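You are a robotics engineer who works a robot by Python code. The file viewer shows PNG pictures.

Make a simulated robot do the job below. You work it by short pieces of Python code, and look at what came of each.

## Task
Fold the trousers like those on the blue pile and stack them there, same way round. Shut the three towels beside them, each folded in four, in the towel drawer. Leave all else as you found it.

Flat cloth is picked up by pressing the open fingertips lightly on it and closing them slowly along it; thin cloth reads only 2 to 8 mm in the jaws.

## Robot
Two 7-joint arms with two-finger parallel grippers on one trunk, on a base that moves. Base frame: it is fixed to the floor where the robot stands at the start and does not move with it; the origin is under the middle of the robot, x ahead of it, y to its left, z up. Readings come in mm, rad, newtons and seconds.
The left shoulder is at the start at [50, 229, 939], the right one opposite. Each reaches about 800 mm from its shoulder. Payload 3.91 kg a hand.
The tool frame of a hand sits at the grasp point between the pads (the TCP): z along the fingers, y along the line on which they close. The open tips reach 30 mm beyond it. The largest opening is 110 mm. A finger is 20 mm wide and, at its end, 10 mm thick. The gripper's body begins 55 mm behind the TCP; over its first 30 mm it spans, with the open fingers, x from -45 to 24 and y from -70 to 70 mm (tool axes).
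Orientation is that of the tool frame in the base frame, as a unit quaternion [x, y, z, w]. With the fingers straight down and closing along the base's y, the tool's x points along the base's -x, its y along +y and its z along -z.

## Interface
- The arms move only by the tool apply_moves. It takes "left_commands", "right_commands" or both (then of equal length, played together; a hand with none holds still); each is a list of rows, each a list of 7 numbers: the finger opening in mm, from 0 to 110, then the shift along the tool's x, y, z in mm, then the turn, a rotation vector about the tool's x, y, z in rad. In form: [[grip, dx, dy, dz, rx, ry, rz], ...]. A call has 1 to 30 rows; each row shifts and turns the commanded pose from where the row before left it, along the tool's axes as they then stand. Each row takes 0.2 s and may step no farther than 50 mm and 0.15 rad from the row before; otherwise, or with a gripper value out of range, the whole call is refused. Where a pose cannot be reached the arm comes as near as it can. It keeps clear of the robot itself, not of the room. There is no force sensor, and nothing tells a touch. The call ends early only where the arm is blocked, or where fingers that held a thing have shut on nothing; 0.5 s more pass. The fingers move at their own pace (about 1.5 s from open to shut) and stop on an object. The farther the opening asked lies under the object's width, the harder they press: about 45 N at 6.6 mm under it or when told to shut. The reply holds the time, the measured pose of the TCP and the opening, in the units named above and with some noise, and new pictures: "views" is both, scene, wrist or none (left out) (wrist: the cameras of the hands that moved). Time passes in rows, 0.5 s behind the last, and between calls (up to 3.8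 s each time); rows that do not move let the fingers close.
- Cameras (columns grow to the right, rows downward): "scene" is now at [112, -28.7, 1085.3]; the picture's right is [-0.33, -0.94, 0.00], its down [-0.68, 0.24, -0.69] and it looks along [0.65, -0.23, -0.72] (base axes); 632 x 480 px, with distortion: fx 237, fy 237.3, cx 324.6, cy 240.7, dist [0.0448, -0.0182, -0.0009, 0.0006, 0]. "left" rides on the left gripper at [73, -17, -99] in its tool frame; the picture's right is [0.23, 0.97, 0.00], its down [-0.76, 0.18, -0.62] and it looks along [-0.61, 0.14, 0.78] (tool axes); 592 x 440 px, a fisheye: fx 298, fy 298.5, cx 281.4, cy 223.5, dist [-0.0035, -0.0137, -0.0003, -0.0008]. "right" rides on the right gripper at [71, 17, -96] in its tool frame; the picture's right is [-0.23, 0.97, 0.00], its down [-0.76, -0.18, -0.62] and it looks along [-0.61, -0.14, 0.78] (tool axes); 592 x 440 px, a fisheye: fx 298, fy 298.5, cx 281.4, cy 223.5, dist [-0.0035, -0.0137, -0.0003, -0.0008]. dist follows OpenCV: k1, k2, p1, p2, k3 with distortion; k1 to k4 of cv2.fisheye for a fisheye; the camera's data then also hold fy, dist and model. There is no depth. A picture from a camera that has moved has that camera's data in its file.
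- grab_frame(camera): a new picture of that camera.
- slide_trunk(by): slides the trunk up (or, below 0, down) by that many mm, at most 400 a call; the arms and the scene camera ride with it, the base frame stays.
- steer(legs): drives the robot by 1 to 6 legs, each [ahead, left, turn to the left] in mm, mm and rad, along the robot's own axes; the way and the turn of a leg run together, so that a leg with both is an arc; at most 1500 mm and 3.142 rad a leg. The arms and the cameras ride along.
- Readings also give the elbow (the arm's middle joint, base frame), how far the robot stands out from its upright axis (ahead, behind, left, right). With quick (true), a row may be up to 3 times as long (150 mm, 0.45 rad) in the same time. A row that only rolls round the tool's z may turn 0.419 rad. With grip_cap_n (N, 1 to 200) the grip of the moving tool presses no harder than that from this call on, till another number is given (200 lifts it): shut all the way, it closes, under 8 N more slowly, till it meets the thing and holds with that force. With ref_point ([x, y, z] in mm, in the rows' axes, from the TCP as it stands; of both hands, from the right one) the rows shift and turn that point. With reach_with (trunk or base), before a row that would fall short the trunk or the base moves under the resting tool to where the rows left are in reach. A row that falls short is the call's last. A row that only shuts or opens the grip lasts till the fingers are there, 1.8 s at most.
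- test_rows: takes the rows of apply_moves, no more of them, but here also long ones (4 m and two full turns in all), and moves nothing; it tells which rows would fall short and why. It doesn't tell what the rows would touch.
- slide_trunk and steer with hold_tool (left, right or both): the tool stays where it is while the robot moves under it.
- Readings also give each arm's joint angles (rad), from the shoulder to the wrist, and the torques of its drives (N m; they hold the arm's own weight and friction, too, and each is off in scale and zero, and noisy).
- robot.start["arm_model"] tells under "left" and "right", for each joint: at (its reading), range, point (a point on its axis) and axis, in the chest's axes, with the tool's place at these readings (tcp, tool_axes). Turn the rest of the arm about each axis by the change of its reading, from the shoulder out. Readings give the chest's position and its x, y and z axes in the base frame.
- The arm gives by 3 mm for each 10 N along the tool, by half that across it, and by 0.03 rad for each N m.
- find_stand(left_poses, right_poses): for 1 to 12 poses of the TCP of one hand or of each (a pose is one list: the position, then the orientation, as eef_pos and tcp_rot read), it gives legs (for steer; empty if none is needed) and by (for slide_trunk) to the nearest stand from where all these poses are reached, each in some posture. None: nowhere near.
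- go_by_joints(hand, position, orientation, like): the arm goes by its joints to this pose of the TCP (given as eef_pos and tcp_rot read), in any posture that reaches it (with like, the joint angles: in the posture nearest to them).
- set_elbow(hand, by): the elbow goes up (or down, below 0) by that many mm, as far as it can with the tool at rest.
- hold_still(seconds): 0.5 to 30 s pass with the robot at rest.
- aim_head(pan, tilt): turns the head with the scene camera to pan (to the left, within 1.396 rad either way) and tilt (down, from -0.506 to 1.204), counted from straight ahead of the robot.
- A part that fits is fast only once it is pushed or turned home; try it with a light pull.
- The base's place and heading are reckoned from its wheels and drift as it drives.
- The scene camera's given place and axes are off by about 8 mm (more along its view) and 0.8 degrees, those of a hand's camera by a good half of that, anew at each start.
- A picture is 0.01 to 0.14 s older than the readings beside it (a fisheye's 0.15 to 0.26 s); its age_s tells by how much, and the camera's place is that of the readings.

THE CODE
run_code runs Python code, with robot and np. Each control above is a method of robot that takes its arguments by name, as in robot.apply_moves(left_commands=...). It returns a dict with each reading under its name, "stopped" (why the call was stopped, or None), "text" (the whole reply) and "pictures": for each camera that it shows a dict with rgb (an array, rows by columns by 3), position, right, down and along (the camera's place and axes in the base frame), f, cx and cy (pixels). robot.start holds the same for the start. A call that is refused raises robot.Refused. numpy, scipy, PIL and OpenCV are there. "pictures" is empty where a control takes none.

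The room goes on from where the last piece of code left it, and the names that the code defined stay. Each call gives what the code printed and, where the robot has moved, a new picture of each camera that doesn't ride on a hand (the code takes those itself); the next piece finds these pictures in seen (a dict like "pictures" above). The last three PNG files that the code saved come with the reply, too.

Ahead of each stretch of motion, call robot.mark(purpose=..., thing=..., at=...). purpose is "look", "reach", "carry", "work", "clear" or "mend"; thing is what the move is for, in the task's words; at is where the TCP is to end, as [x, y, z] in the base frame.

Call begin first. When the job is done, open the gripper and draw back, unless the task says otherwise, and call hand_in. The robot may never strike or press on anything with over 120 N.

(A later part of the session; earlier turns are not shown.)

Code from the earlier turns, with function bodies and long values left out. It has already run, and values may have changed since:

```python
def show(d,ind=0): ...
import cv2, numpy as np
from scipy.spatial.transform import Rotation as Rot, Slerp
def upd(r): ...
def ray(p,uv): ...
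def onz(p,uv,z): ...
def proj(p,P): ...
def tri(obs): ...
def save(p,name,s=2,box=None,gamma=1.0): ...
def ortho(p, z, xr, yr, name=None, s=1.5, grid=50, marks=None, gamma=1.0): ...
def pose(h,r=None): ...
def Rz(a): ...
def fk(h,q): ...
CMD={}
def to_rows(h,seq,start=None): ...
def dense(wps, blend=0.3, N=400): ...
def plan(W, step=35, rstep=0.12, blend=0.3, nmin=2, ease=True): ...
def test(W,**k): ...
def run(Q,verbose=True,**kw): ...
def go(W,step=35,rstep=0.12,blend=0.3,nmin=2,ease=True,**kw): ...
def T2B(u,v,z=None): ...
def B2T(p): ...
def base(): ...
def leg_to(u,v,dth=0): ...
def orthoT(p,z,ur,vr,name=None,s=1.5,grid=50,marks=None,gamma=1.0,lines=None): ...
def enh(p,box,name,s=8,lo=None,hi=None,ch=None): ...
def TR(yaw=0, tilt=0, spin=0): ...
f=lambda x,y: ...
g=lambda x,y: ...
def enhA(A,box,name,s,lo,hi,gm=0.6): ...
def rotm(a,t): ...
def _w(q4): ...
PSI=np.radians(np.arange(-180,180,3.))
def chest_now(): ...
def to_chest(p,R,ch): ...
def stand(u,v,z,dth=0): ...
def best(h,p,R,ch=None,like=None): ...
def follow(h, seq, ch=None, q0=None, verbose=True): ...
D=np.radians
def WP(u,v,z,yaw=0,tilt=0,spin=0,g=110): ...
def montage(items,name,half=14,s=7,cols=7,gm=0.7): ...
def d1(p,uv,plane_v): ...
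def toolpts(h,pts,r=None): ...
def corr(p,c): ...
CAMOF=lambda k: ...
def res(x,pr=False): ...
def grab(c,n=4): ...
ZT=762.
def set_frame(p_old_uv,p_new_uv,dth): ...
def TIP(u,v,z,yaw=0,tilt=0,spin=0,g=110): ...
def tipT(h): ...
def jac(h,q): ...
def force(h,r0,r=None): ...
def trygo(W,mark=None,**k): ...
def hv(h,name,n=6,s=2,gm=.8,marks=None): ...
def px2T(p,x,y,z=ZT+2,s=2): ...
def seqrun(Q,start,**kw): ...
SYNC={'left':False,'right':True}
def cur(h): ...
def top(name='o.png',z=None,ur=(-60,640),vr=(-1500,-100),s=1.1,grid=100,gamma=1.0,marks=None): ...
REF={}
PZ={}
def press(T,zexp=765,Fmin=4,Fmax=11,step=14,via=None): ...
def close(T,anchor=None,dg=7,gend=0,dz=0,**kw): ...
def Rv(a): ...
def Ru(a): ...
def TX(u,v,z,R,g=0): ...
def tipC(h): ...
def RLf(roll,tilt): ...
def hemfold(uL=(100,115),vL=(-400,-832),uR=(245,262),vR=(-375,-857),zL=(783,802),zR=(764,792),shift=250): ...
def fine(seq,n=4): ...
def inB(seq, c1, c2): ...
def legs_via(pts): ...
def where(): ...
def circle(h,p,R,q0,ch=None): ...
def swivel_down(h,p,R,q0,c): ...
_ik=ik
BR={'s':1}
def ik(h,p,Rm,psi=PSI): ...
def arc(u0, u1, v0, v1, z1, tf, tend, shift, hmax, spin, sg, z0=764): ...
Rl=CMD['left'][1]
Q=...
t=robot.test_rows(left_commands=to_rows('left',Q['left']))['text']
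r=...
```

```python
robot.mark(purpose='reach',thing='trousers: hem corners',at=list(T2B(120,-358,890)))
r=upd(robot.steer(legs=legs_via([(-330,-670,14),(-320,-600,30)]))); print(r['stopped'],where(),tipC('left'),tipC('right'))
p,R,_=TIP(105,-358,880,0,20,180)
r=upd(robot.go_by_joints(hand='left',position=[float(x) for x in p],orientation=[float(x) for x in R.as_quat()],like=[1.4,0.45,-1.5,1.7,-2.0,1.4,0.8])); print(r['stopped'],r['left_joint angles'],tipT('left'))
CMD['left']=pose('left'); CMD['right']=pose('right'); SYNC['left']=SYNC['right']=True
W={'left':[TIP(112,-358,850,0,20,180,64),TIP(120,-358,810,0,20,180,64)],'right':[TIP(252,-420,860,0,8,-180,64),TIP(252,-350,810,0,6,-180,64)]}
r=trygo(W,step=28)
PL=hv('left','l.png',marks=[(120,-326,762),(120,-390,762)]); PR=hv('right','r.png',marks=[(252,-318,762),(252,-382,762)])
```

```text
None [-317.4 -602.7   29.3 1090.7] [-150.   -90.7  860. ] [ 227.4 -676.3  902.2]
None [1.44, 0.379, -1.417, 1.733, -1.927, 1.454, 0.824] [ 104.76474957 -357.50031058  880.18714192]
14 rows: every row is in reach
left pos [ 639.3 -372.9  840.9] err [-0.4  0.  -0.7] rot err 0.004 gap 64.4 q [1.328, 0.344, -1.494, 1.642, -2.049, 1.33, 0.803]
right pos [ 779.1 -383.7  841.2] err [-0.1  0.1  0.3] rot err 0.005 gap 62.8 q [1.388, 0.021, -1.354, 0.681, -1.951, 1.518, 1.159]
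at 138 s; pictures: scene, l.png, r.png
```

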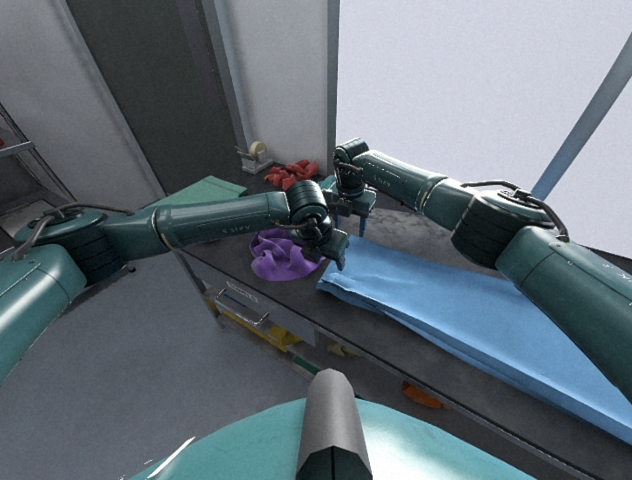

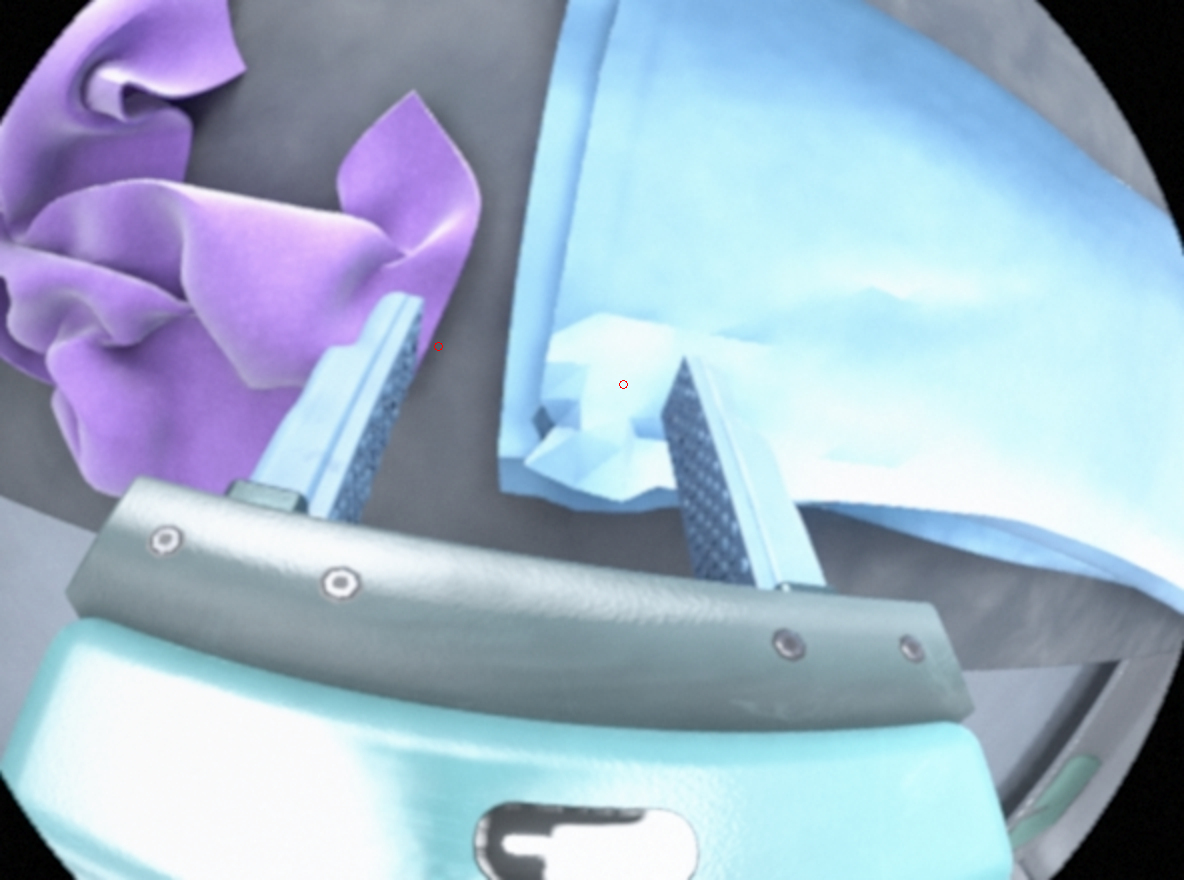

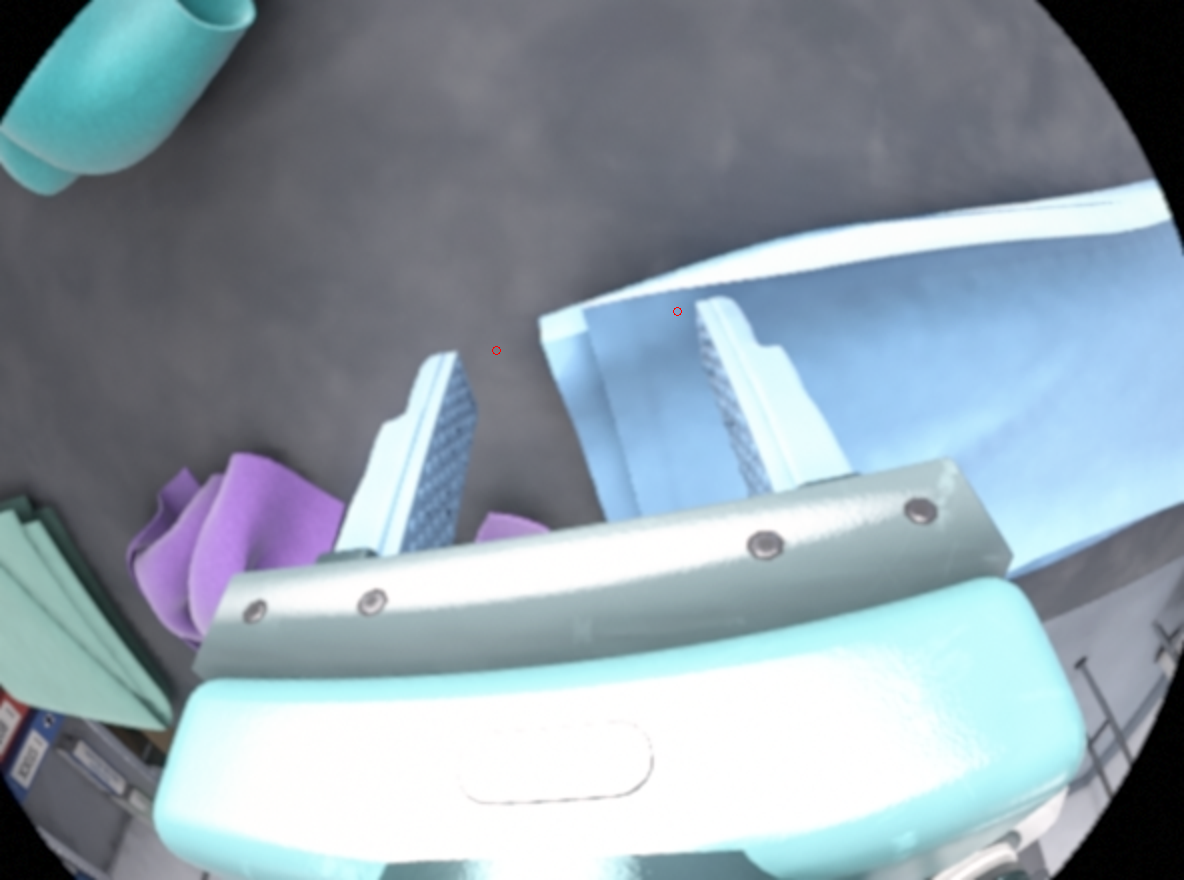

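```python
ZH={'left':762.0,'right':764.4}
def PLOW(a,d,R0,g,t,z,cap=12):
    # a: (u,v) of the inner finger's inner tip edge, at height z; d: unit (u,v) from inner to outer finger; t: how much lower the outer finger stands
    dB=np.r_[T2B(*d)-T2B(0,0),0]; ang=min(D(cap),np.arctan2(t,max(g,1)))
    ax=np.cross([0,0,1.],dB); R=Rot.from_rotvec(ax*ang)*R0
    sy=np.sign(R0.apply([0,1,0])@dB); xz=R0.apply([1,0,0])[2]
    off=np.array([-10*np.clip(xz/0.1,-1,1),-sy*max(g,7)/2,30.])
    return (T2B(a[0],a[1],z)-R.apply(off),R,g)
def plow_press(T,Fmin=4,Fmax=11,step=14,via=None,pre=9):
    mk=lambda h,dz:PLOW(T[h]['a'],T[h]['d'],T[h]['R'],T[h]['g'],T[h]['t'],T[h].get('z',ZH[h])+T[h]['t']+dz)
    for h in T: SYNC[h]=True
    W={h:(via[h] if via else [])+[mk(h,pre)] for h in T}
    r=test(W,step=step)
    if 'every row is in reach' not in r['text']: raise Exception('not in reach')
    r0=go(W,step=step,verbose=False)
    for h in T: SYNC[h]=False; REF[h]=r0; PZ[h]=-3
    todo=list(T)
    for it in range(5):
        go({h:[mk(h,PZ[h])] for h in todo},nmin=2 if it==0 else 1,ease=False,verbose=False)
        nt=[]
        for h in todo:
            F=force(h,r0); print(h,'dz',PZ[h],'lag',np.round(pose(h)[0]-CMD[h][0],1),F)
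            if F[2]<Fmin: PZ[h]-=3 if F[2]<1.5 else 1.5; nt.append(h)
            elif F[2]>Fmax: PZ[h]+=min((F[2]-7)/2.5,6); nt.append(h)
        todo=nt
        if not todo: break
def plow_close(T,g_from=None,g_to=0,dg=7,**kw):
    n=int(np.ceil(max(((g_from or T[h]['g'])-g_to) for h in T)/dg)); Q={}
    for h in T:
        t=T[h]; g0=g_from or t['g']
        Q[h]=[PLOW(t['a'],t['d'],t['R'],g0+(g_to-g0)*k/n,t['t'],t.get('z',ZH[h])+t['t']+PZ[h]) for k in list(range(1,n+1))+([n] if g_to==0 else [])]
    r=seqrun(Q,{h:cur(h) for h in T},**kw)
    if r['stopped']:
        for h in ['left','right']: CMD[h]=pose(h)
    for h in T: print(h,'tip',tipC(h),force(h,REF[h]),'gap',r[h+'_finger_gap'])
    return r
print(px2T(PL,510,340),px2T(PL,549,350,ZT+5),px2T(PL,500,490),px2T(PR,540,318),px2T(PR,565,400),px2T(PR,605,400,ZT+5))
T={'left':dict(a=(113,-408),d=(0,1),R=TR(0,D(20),D(180)),g=70,t=4.5),'right':dict(a=(240,-399),d=(0,1),R=TR(0,D(6),D(-180)),g=70,t=4.5)}
plow_press(T,via={h:[PLOW(T[h]['a'],T[h]['d'],T[h]['R'],70,4.5,800)] for h in T})
plow_close(T,g_to=35,grip_cap_n=22)
PL=hv('left','l.png',gm=1.6); PR=hv('right','r.png',gm=1.6)
```

```text
[ 127.1 -348.8  764. ] [ 127.  -361.8  767. ] [  74.7 -356.   764. ] [ 260.6 -336.2  764. ] [ 228.4 -337.   764. ] [ 226.8 -351.2  767. ]
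5 rows: every row is in reach
left dz -3 lag [0.7 0.  3.7] [-0.7  1.8  7. ]
right dz -3 lag [-0.  -0.1  3.7] [ 0.5 -0.2  7.1]
STOPPED stopped in row 5 (left hand): the held thing left the tool; the commanded pose is now the measured one
left tip [ 123.3 -388.9  768.9] [ 0.4 -0.3  2.4] gap 35.9
right tip [ 248.4 -377.5  768.6] [1.5 1.1 1.6] gap 33.5
at 142 s; pictures: scene, l.png, r.png
```

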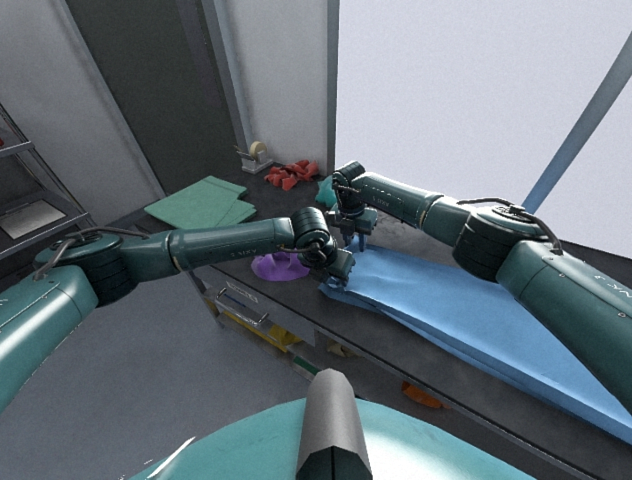

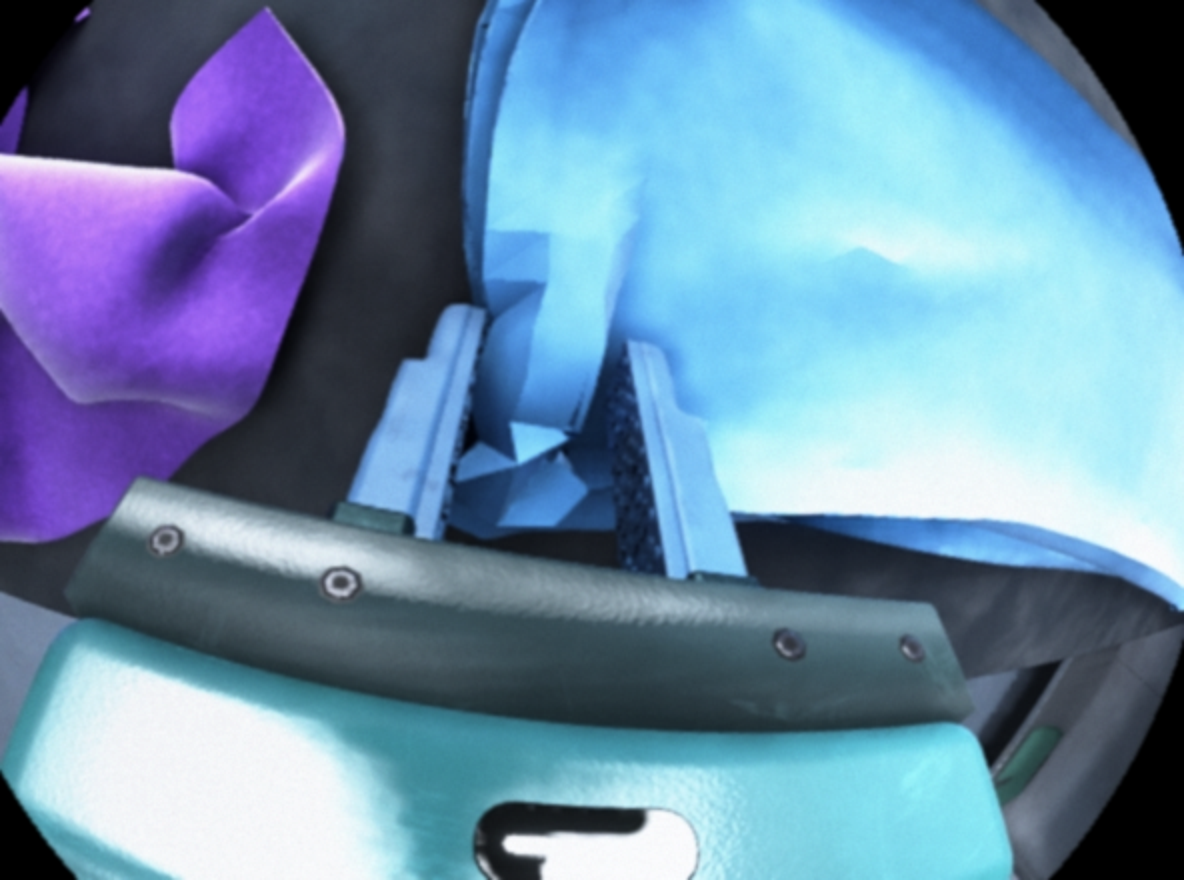

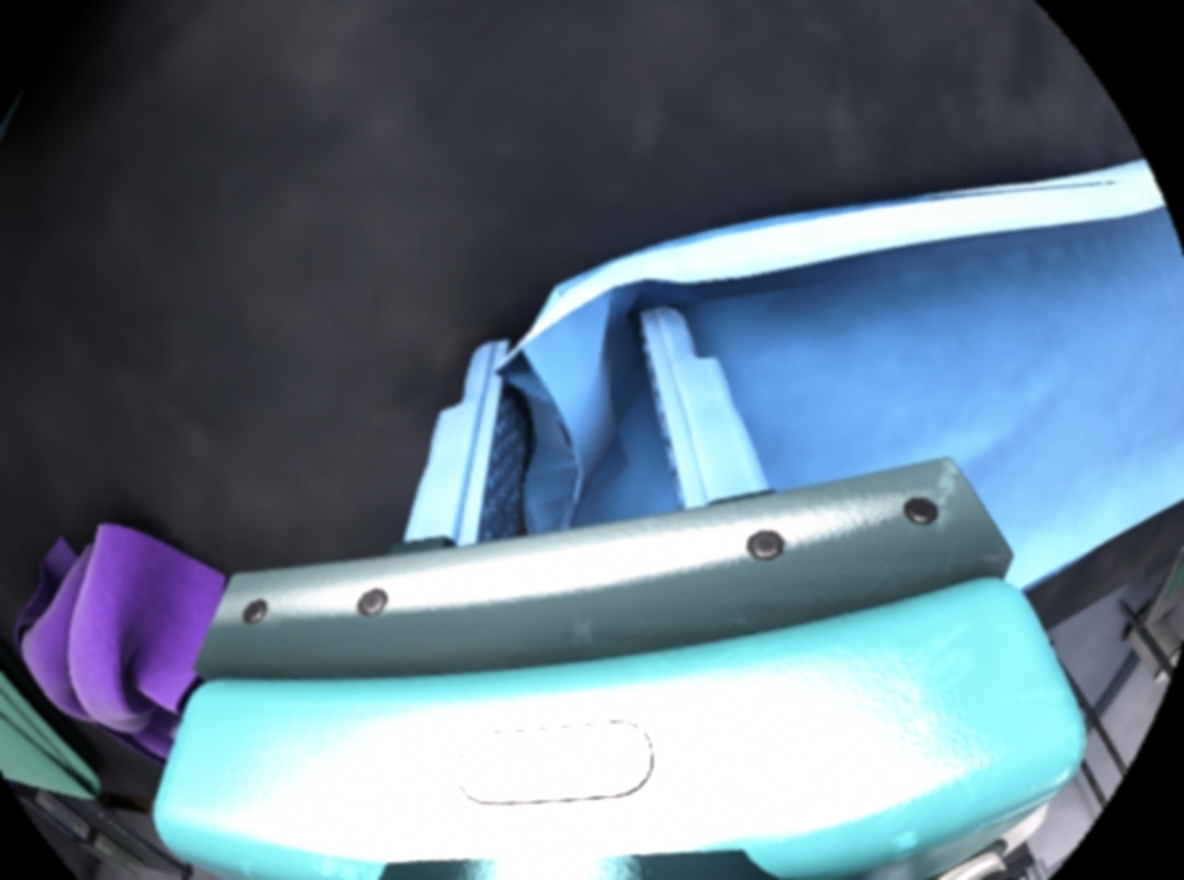

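```python
def plow_finish(T,g_from,**kw):
    for it in range(4):
        r=plow_close(T,g_from=g_from,**kw)
        if not r['stopped']: break
        g_from=max(8,min(r[h+'_finger_gap'] for h in T))
    return r
plow_finish(T,33)
A_L,B_L=arc(118,128,-402,-862,803,20,18,330,150,180,-1); A_R,B_R=arc(242,262,-394,-872,797,8,22,330,155,-180,-1)
robot.mark(purpose='work',thing='trousers: fold the hems in',at=[float(x) for x in B_R[-1][0]])
c=chest_now(); w=where(); c2=stand(w[0],w[1]-330,w[3],D(w[2]))
test({'left':A_L+inB(B_L,c,c2),'right':A_R+inB(B_R,c,c2)},step=20)
r=trygo({'left':A_L[:1],'right':A_R[:1]},step=14)
PL=hv('left','l.png',gm=1.3); PR=hv('right','r.png',gm=1.3); save(grab('scene'),'s.png',s=4,box=(230,150,530,380))
```

```text
left tip [ 122.4 -401.6  768.7] [1.9 2.6 6.2] gap 7.4
right tip [ 249.3 -394.6  768.7] [-1.5  1.7  5.5] gap 5.5
18 rows: every row is in reach
6 rows: every row is in reach
left pos [ 622.6 -422.3  848.2] err [ 1.2  1.1 -1. ] rot err 0.008 gap 6.2 q [1.328, 0.248, -1.494, 1.684, -2.072, 1.401, 0.929]
right pos [ 751.8 -434.   852.1] err [ 0.6  0.1 -0.5] rot err 0.006 gap 5.5 q [1.354, 0.288, -1.361, 1.171, -1.96, 1.595, 1.36]
at 146 s; pictures: scene, l.png, r.png, s.png
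```

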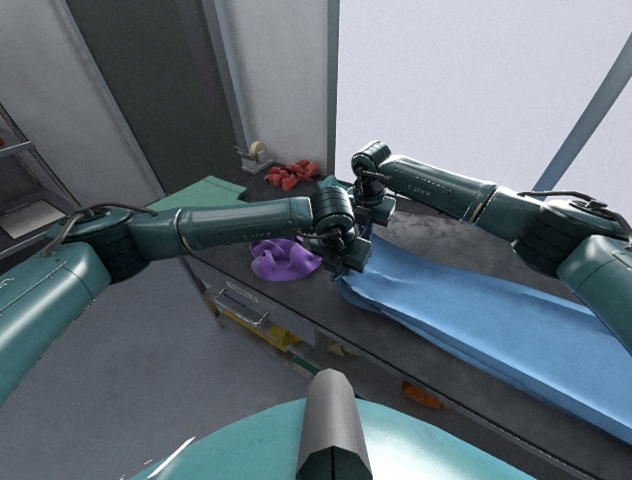

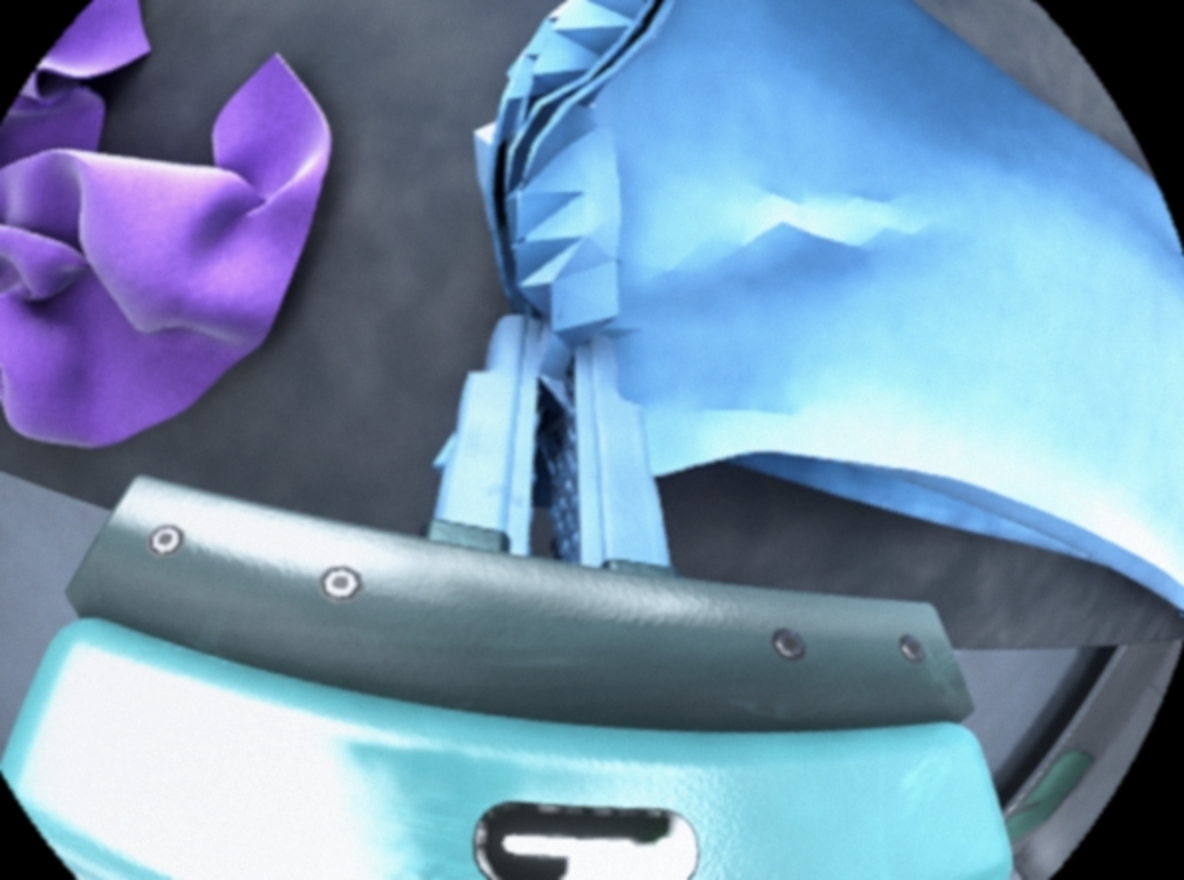

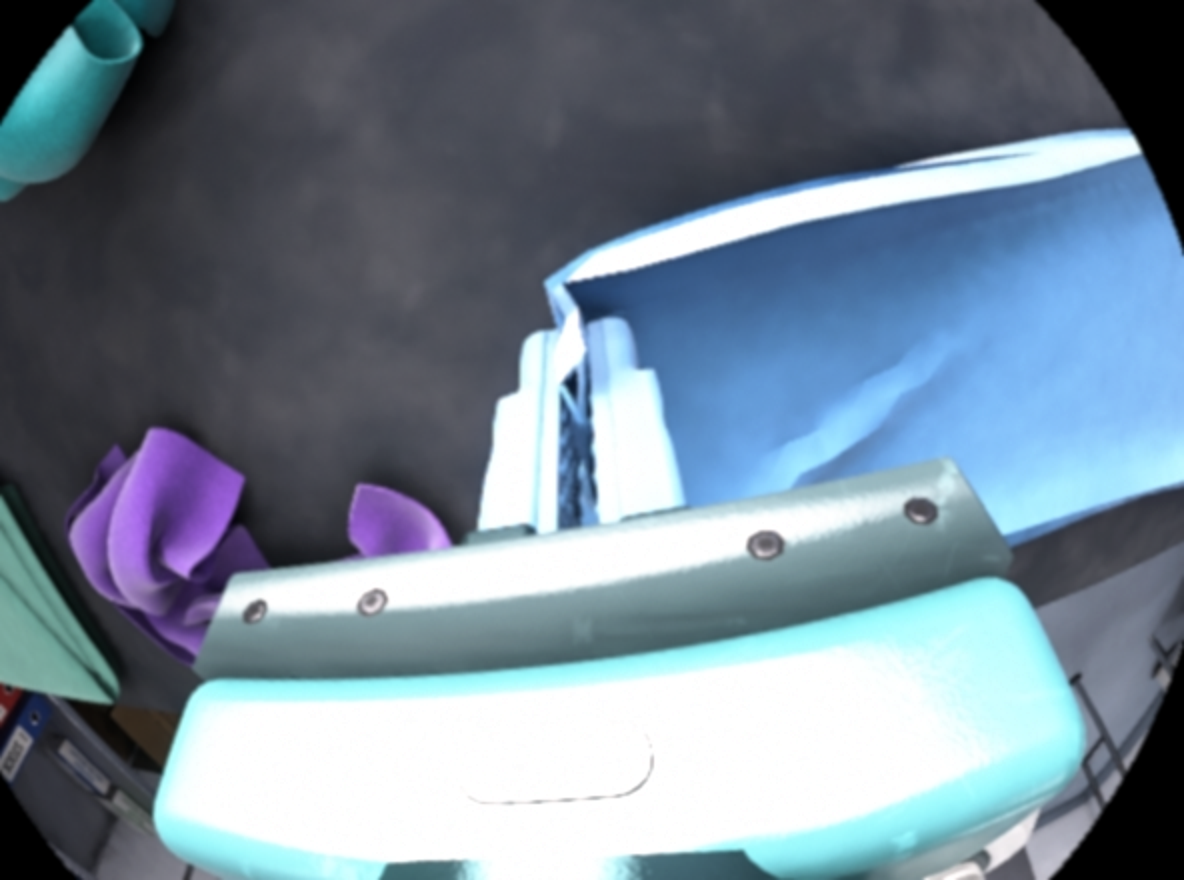

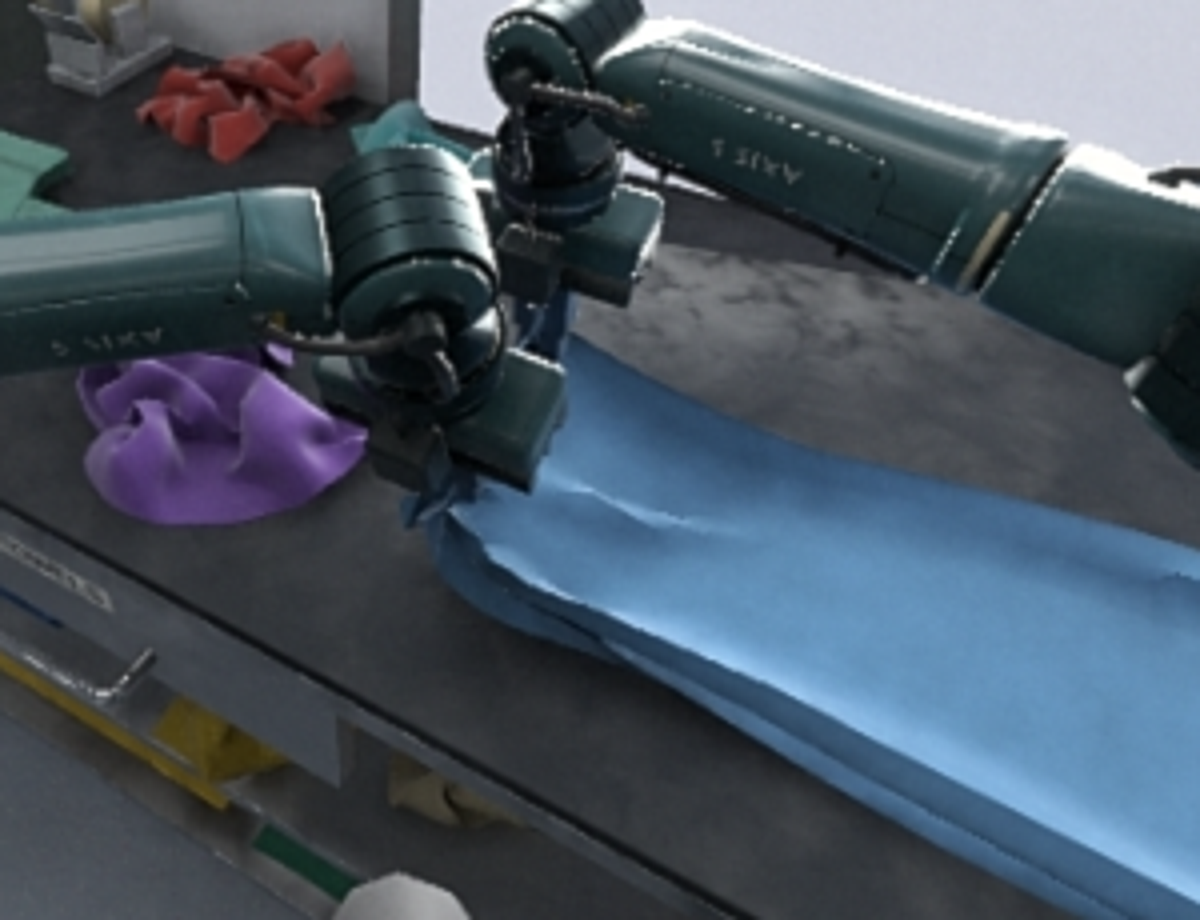

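```python
r=go({'left':A_L[1:],'right':A_R[1:]},step=20,verbose=False)
w=where()
r=upd(robot.steer(legs=legs_via([(w[0]-2,w[1]-330,w[2])]))); print(r['stopped'],where(),tipC('left'),tipC('right'),r['left_finger_gap'],r['right_finger_gap'])
for h in ['left','right']: CMD[h]=pose(h)
r=trygo({'left':B_L[1:3],'right':B_R[1:3]},step=16)
P=top(ur=(-60,450),vr=(-1400,-400),s=1.5,grid=50)
```

```text
None [-319.  -920.5   29.5 1090.8] [ 116.7 -787.   913.4] [ 243.2 -789.2  918.3] 6.2 5.5
9 rows: every row is in reach
left pos [ 571.5 -872.8  858.7] err [ 1.  -0.6  0.1] rot err 0.006 gap 6.2 q [1.44, -0.271, -1.648, 1.388, -2.124, 1.611, 1.108]
right pos [ 706.5 -902.   861.6] err [-1.3  0.1 -0.1] rot err 0.009 gap 5.5 q [1.141, 0.92, -1.154, 1.703, -1.827, 1.299, 1.253]
at 153 s; pictures: scene, o.png
```

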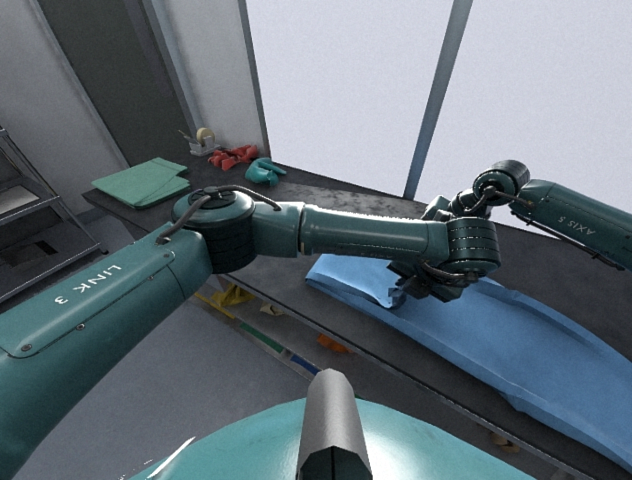

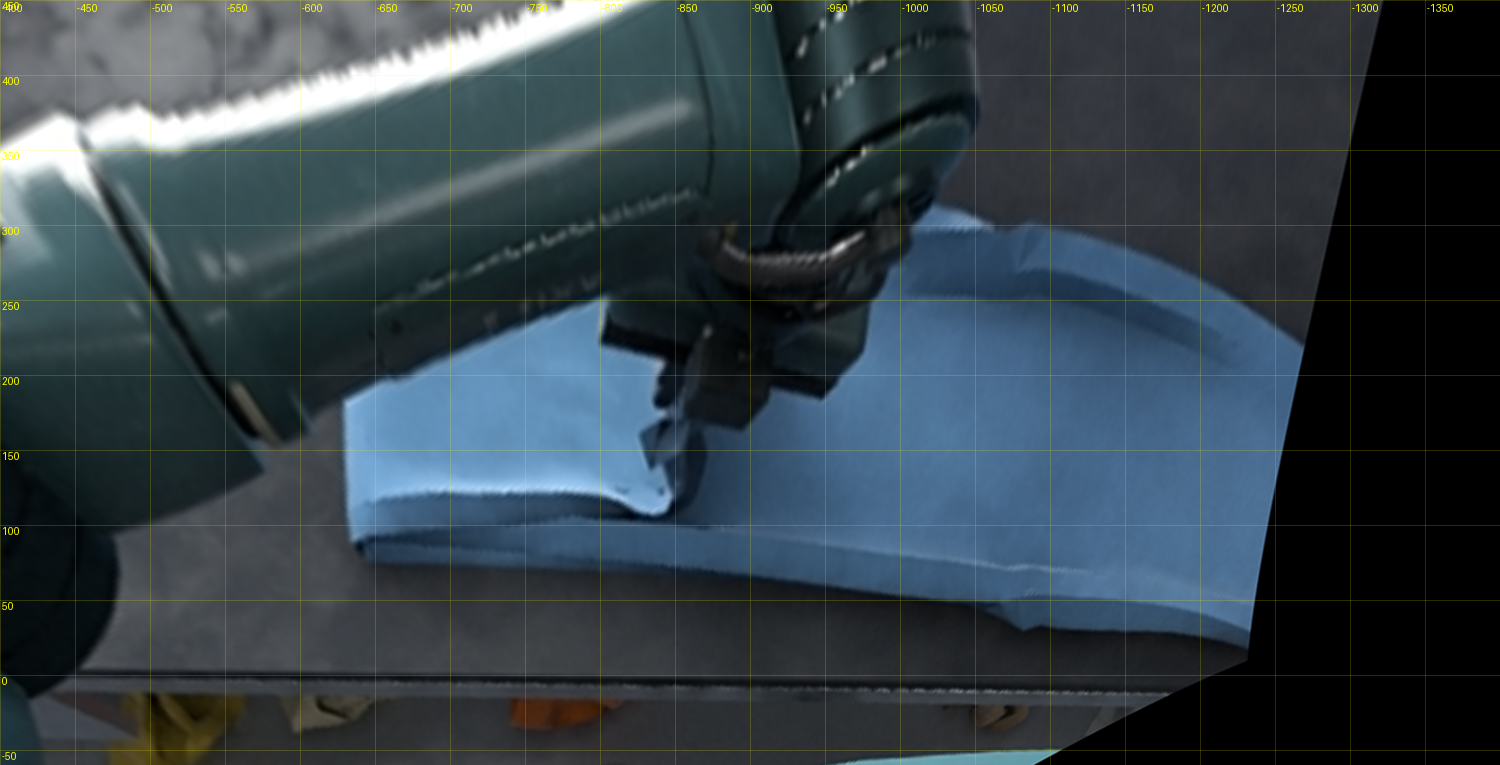

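```python
RLe=Ru(18)*TR(0,D(20),D(180)); RRe=Ru(22)*TR(0,D(8),D(-180))
r=trygo({'left':[TX(126,-856,788,RLe)],'right':[TX(259,-866,788,RRe)]},step=12)
robot.mark(purpose='clear',thing='trousers: hems',at=list(T2B(200,-960,850)))
W={'left':[TX(126,-858,790,RLe,20),TX(126,-868,792,RLe,36),TX(126,-905,794,RLe,40),TX(124,-935,800,RLe,40),TX(120,-950,850,Ru(8)*TR(0,D(20),D(180)),50)],
   'right':[TX(259,-868,790,RRe,20),TX(259,-878,792,RRe,36),TX(259,-915,794,RRe,40),TX(259,-945,800,RRe,40),TX(259,-975,850,Ru(8)*TR(0,D(8),D(-180)),50)]}
Q={h:[(p,R,g) for p,R,g in fine([(*cur(h),0)]+W[h],2)[1:]] for h in W}
t=robot.test_rows(**{h+'_commands':to_rows(h,Q[h]) for h in Q})['text']; print(t)
if 'every row' in t: r=run(Q)
PL=hv('left','l.png',gm=1.2); PR=hv('right','r.png',gm=1.2); P=top(ur=(-60,450),vr=(-1400,-400),s=1.5,grid=50)
```

```text
5 rows: every row is in reach
left pos [ 568.9 -875.7  814.8] err [ 0.7 -1.1 -0. ] rot err 0.006 gap 6.2 q [1.374, -0.302, -1.735, 1.333, -2.178, 1.56, 1.126]
right pos [ 703.3 -906.1  815.7] err [-1.  -0.5  0.2] rot err 0.003 gap 5.5 q [1.038, 0.937, -1.171, 1.698, -1.88, 1.162, 1.239]
left hand would fall short: row 6, 7, 8 (row 6: joint 2 at its end (1 is at the shoulder); short by 9.0 mm and 0.0 rad; no clear posture reaches the last pose from here; it does with the base -71.0 mm ahead and -71.0 to the left; it does with the tool turned by [-0.035, -0.262, -0.035] rad about the base axes; with reach_with the robot looks for a place from which the rows are in reach)
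at 155 s; pictures: scene, l.png, r.png, o.png
```

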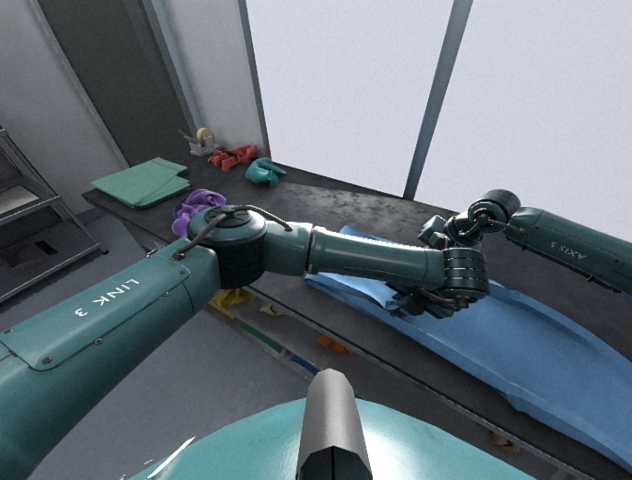

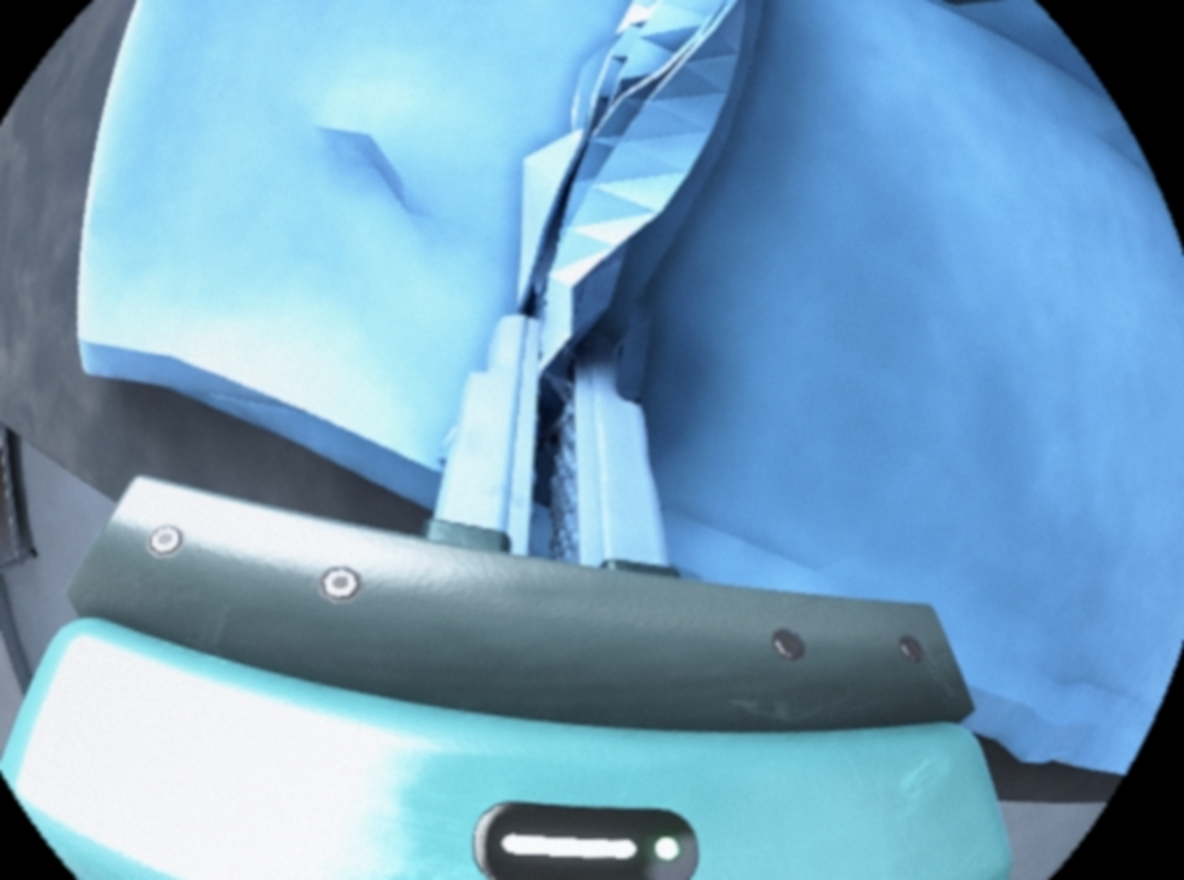

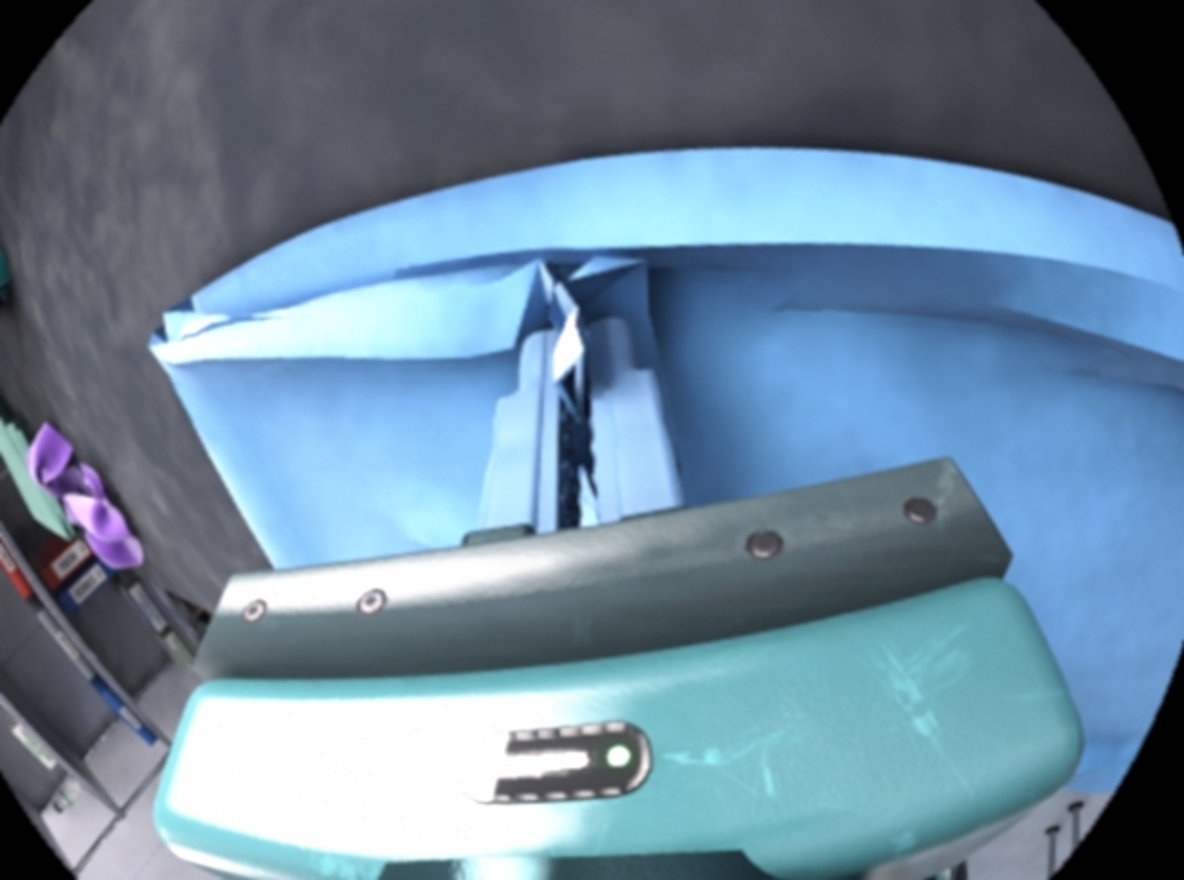

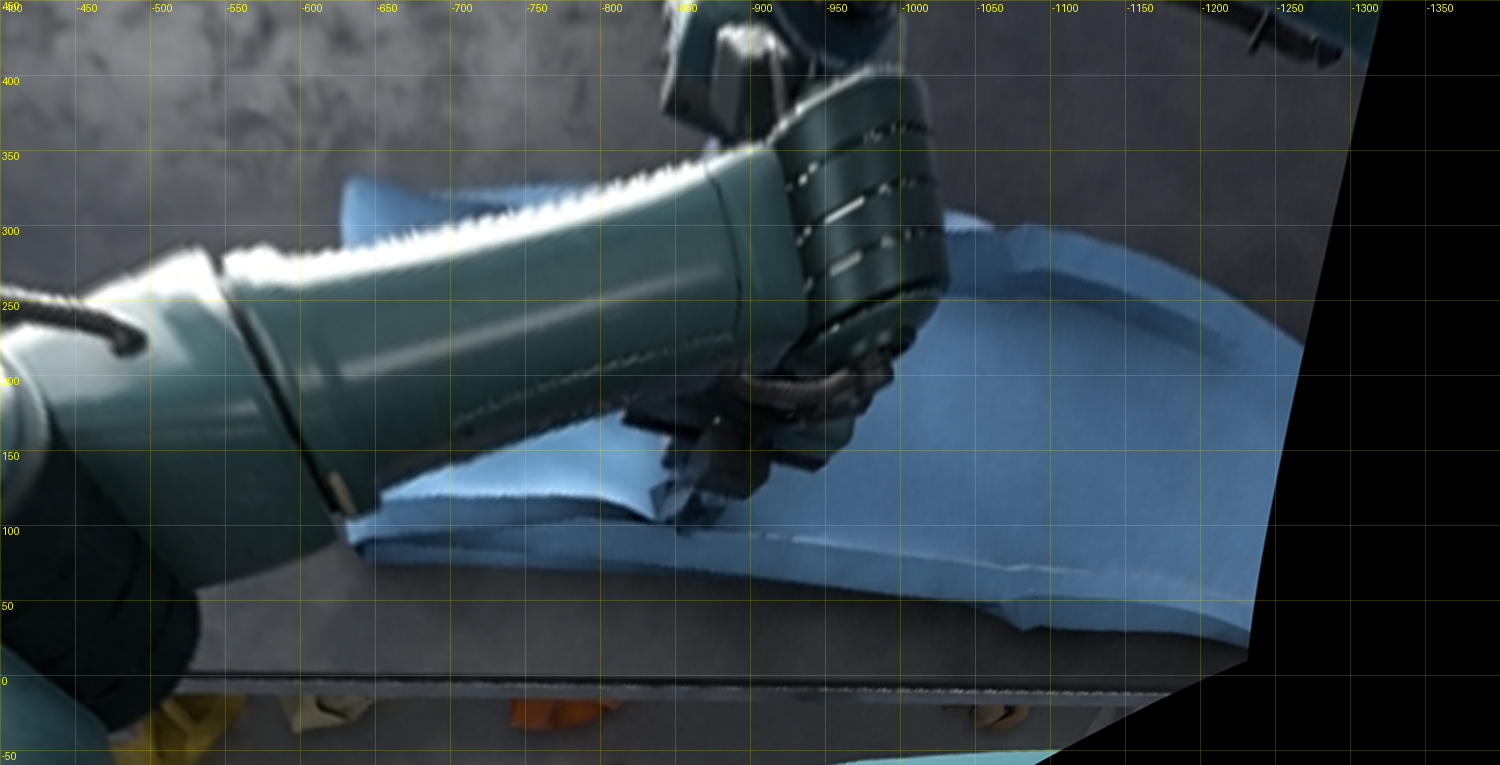

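```python
RLs=lambda a:Ru(a)*TR(0,D(20),D(180))
W={'left':[TX(126,-858,789,RLs(16),20),TX(126,-868,788,RLs(10),36),TX(126,-905,786,RLs(-2),40),TX(124,-935,792,RLs(-10),40),TX(120,-950,850,RLs(-12),50)],
   'right':[TX(259,-868,790,RRe,20),TX(259,-878,792,RRe,36),TX(259,-915,793,RRe,40),TX(259,-945,800,RRe,40),TX(259,-975,850,Ru(8)*TR(0,D(8),D(-180)),50)]}
Q={h:[(p,R,g) for p,R,g in fine([(*cur(h),0)]+W[h],2)[1:]] for h in W}
t=robot.test_rows(**{h+'_commands':to_rows(h,Q[h]) for h in Q})['text']; print(t)
if 'every row' in t: r=run(Q)
PL=hv('left','l.png',gm=1.2); PR=hv('right','r.png',gm=1.2)
```

```text
every row is in reach
left pos [ 551.5 -952.2  878.1] err [-0.   0.3  0.5] rot err 0.002 gap 50.3 q [1.325, -0.246, -1.475, 1.45, -2.068, 1.37, 1.203]
right pos [  689.8 -1007.4   879.4] err [-0.8 -0.7 -0. ] rot err 0.005 gap 49.9 q [1.141, 1.141, -1.117, 1.827, -1.799, 1.484, 1.161]
at 157 s; pictures: scene, l.png, r.png
```

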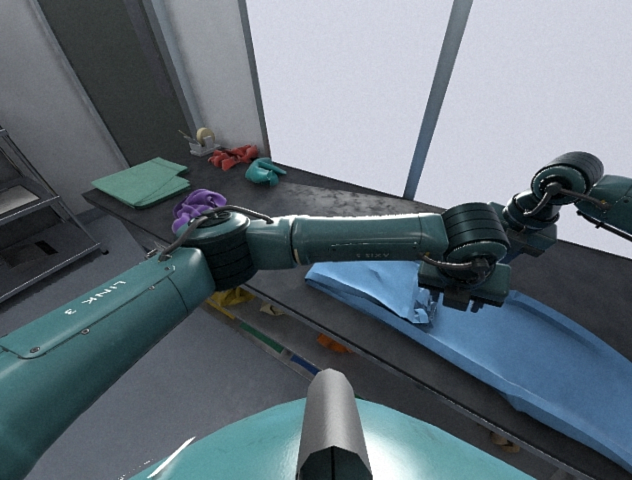

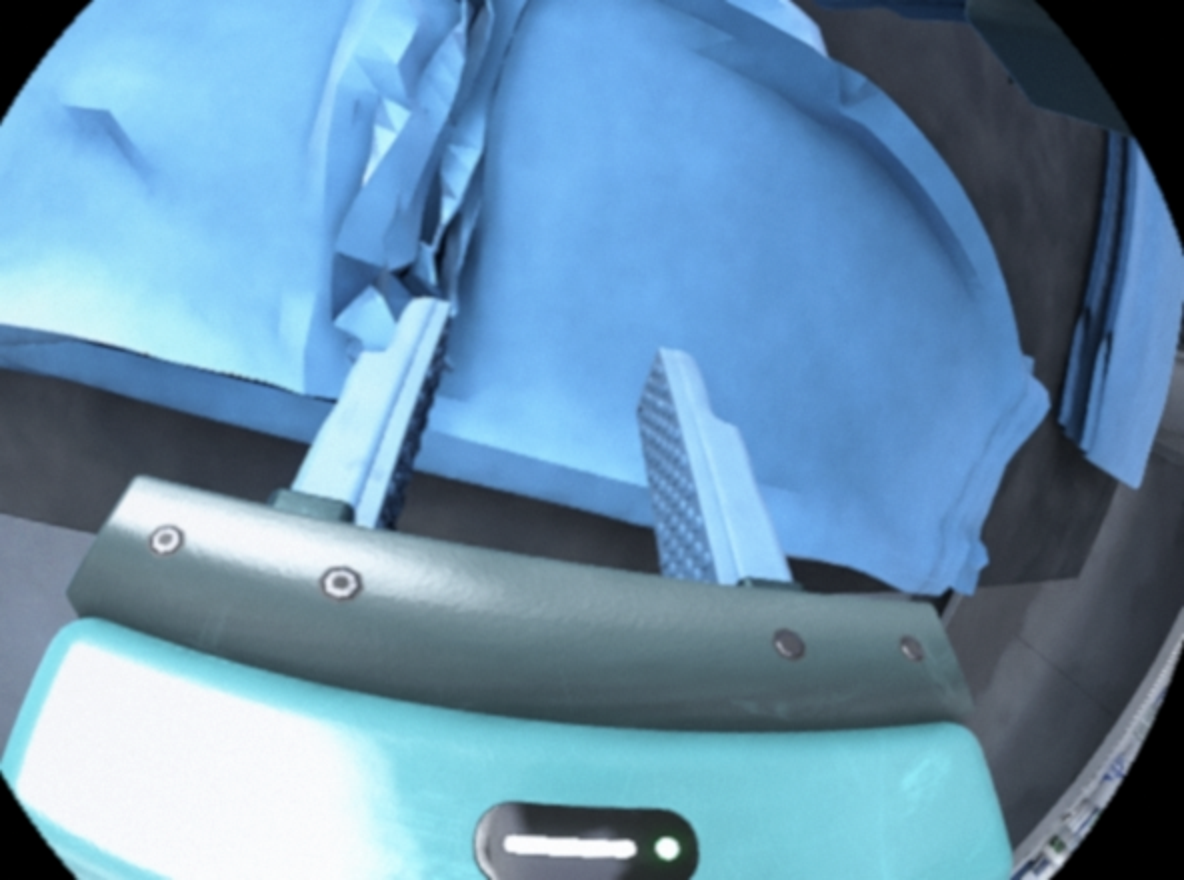

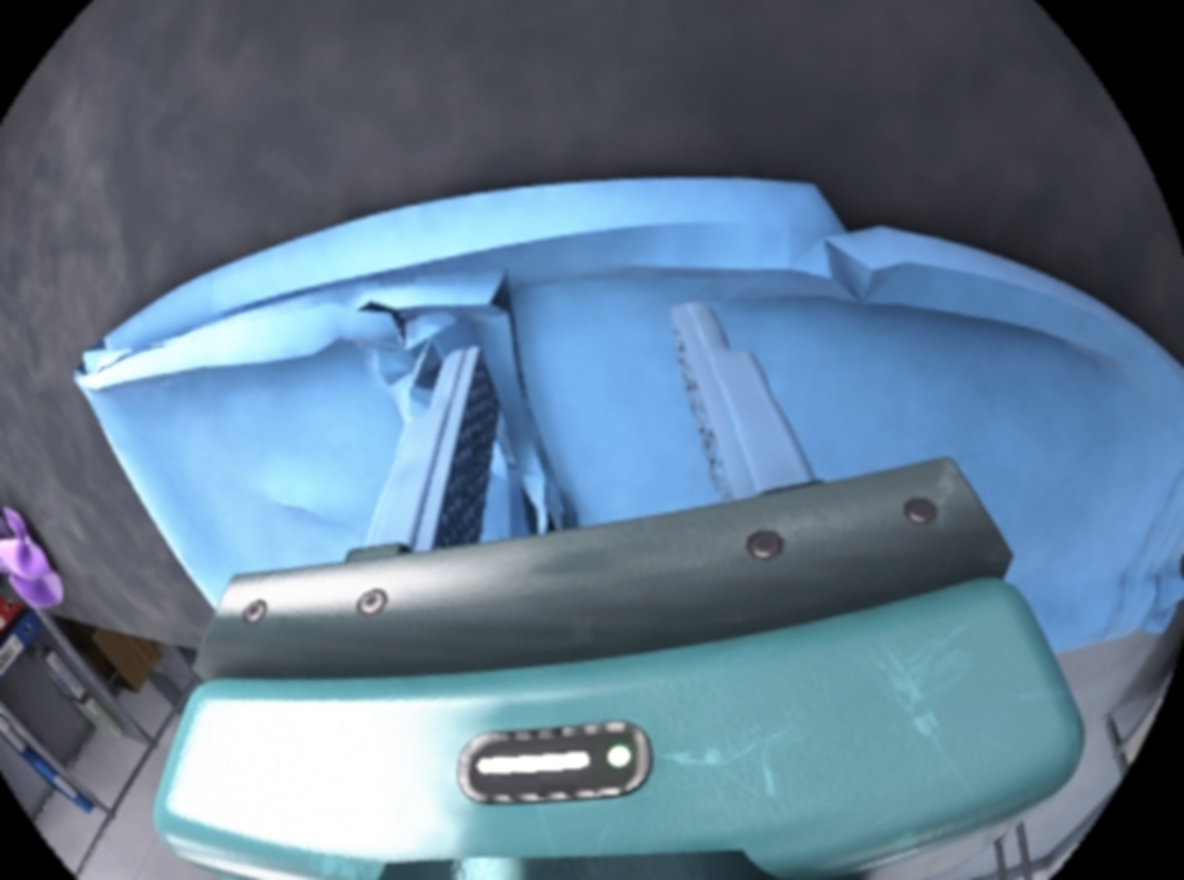

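```python
for (bv,hd,z,te) in [(-1270,30,1090,30),(-1270,20,1090,30),(-1230,20,1090,30),(-1300,12,1090,30),(-1250,10,1090,30)]:
    c=stand(-322,bv,z,D(hd)); c2=stand(-322,bv+480,z,D(hd)); print(bv,hd,z,te)
    A,B=arc(48,85,-1295,-645,810,28,te,480,205,180,1); follow('left',fine([PLOW((48,-1285),(0,-1),TR(0,D(28),D(180)),10,4.5,765)]+A+inB(B,c,c2)),c)
    A,B=arc(162,200,-1295,-645,810,5,te,480,205,-180,1); follow('right',fine([PLOW((162,-1285),(0,-1),TR(0,D(5),D(-180)),10,4.5,765)]+A+inB(B,c,c2)),c)
```

```text
-1270 30 1090 30
left row 0 no posture
right margin 0.36 first [ 1.41  1.18 -1.76  2.05 -1.85  1.08  1.46] last [ 1.68  0.03 -2.18  0.98 -1.31  1.64  1.35]
-1270 20 1090 30
left margin 0.17 first [ 1.01 -0.22 -1.61  1.64 -2.63  1.83  1.34] last [ 0.82  0.61 -1.1   2.04 -2.2   1.12  1.  ]
right margin 0.16 first [ 1.35  0.91 -1.65  1.89 -1.83  1.15  1.38] last [ 1.45 -0.24 -1.75  0.58 -1.8   1.84  1.13]
-1230 20 1090 30
left row 0 no posture
right margin 0.31 first [ 1.38  1.03 -1.7   1.94 -1.81  1.11  1.31] last [ 1.63 -0.1  -2.09  0.9  -1.42  1.68  1.26]
-1300 12 1090 30
left margin 0.34 first [ 1.38 -0.06 -1.85  1.83 -2.28  1.65  1.71] last [ 1.29  0.97 -1.65  2.15 -2.13  0.73  1.27]
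right row 22 no posture
-1250 10 1090 30
left margin 0.24 first [ 1.25 -0.16 -1.76  1.7  -2.36  1.75  1.65] last [ 0.91  0.83 -1.24  2.19 -2.28  1.01  1.28]
right row 24 no posture
at 157 s; pictures: none, as the robot has not moved
```

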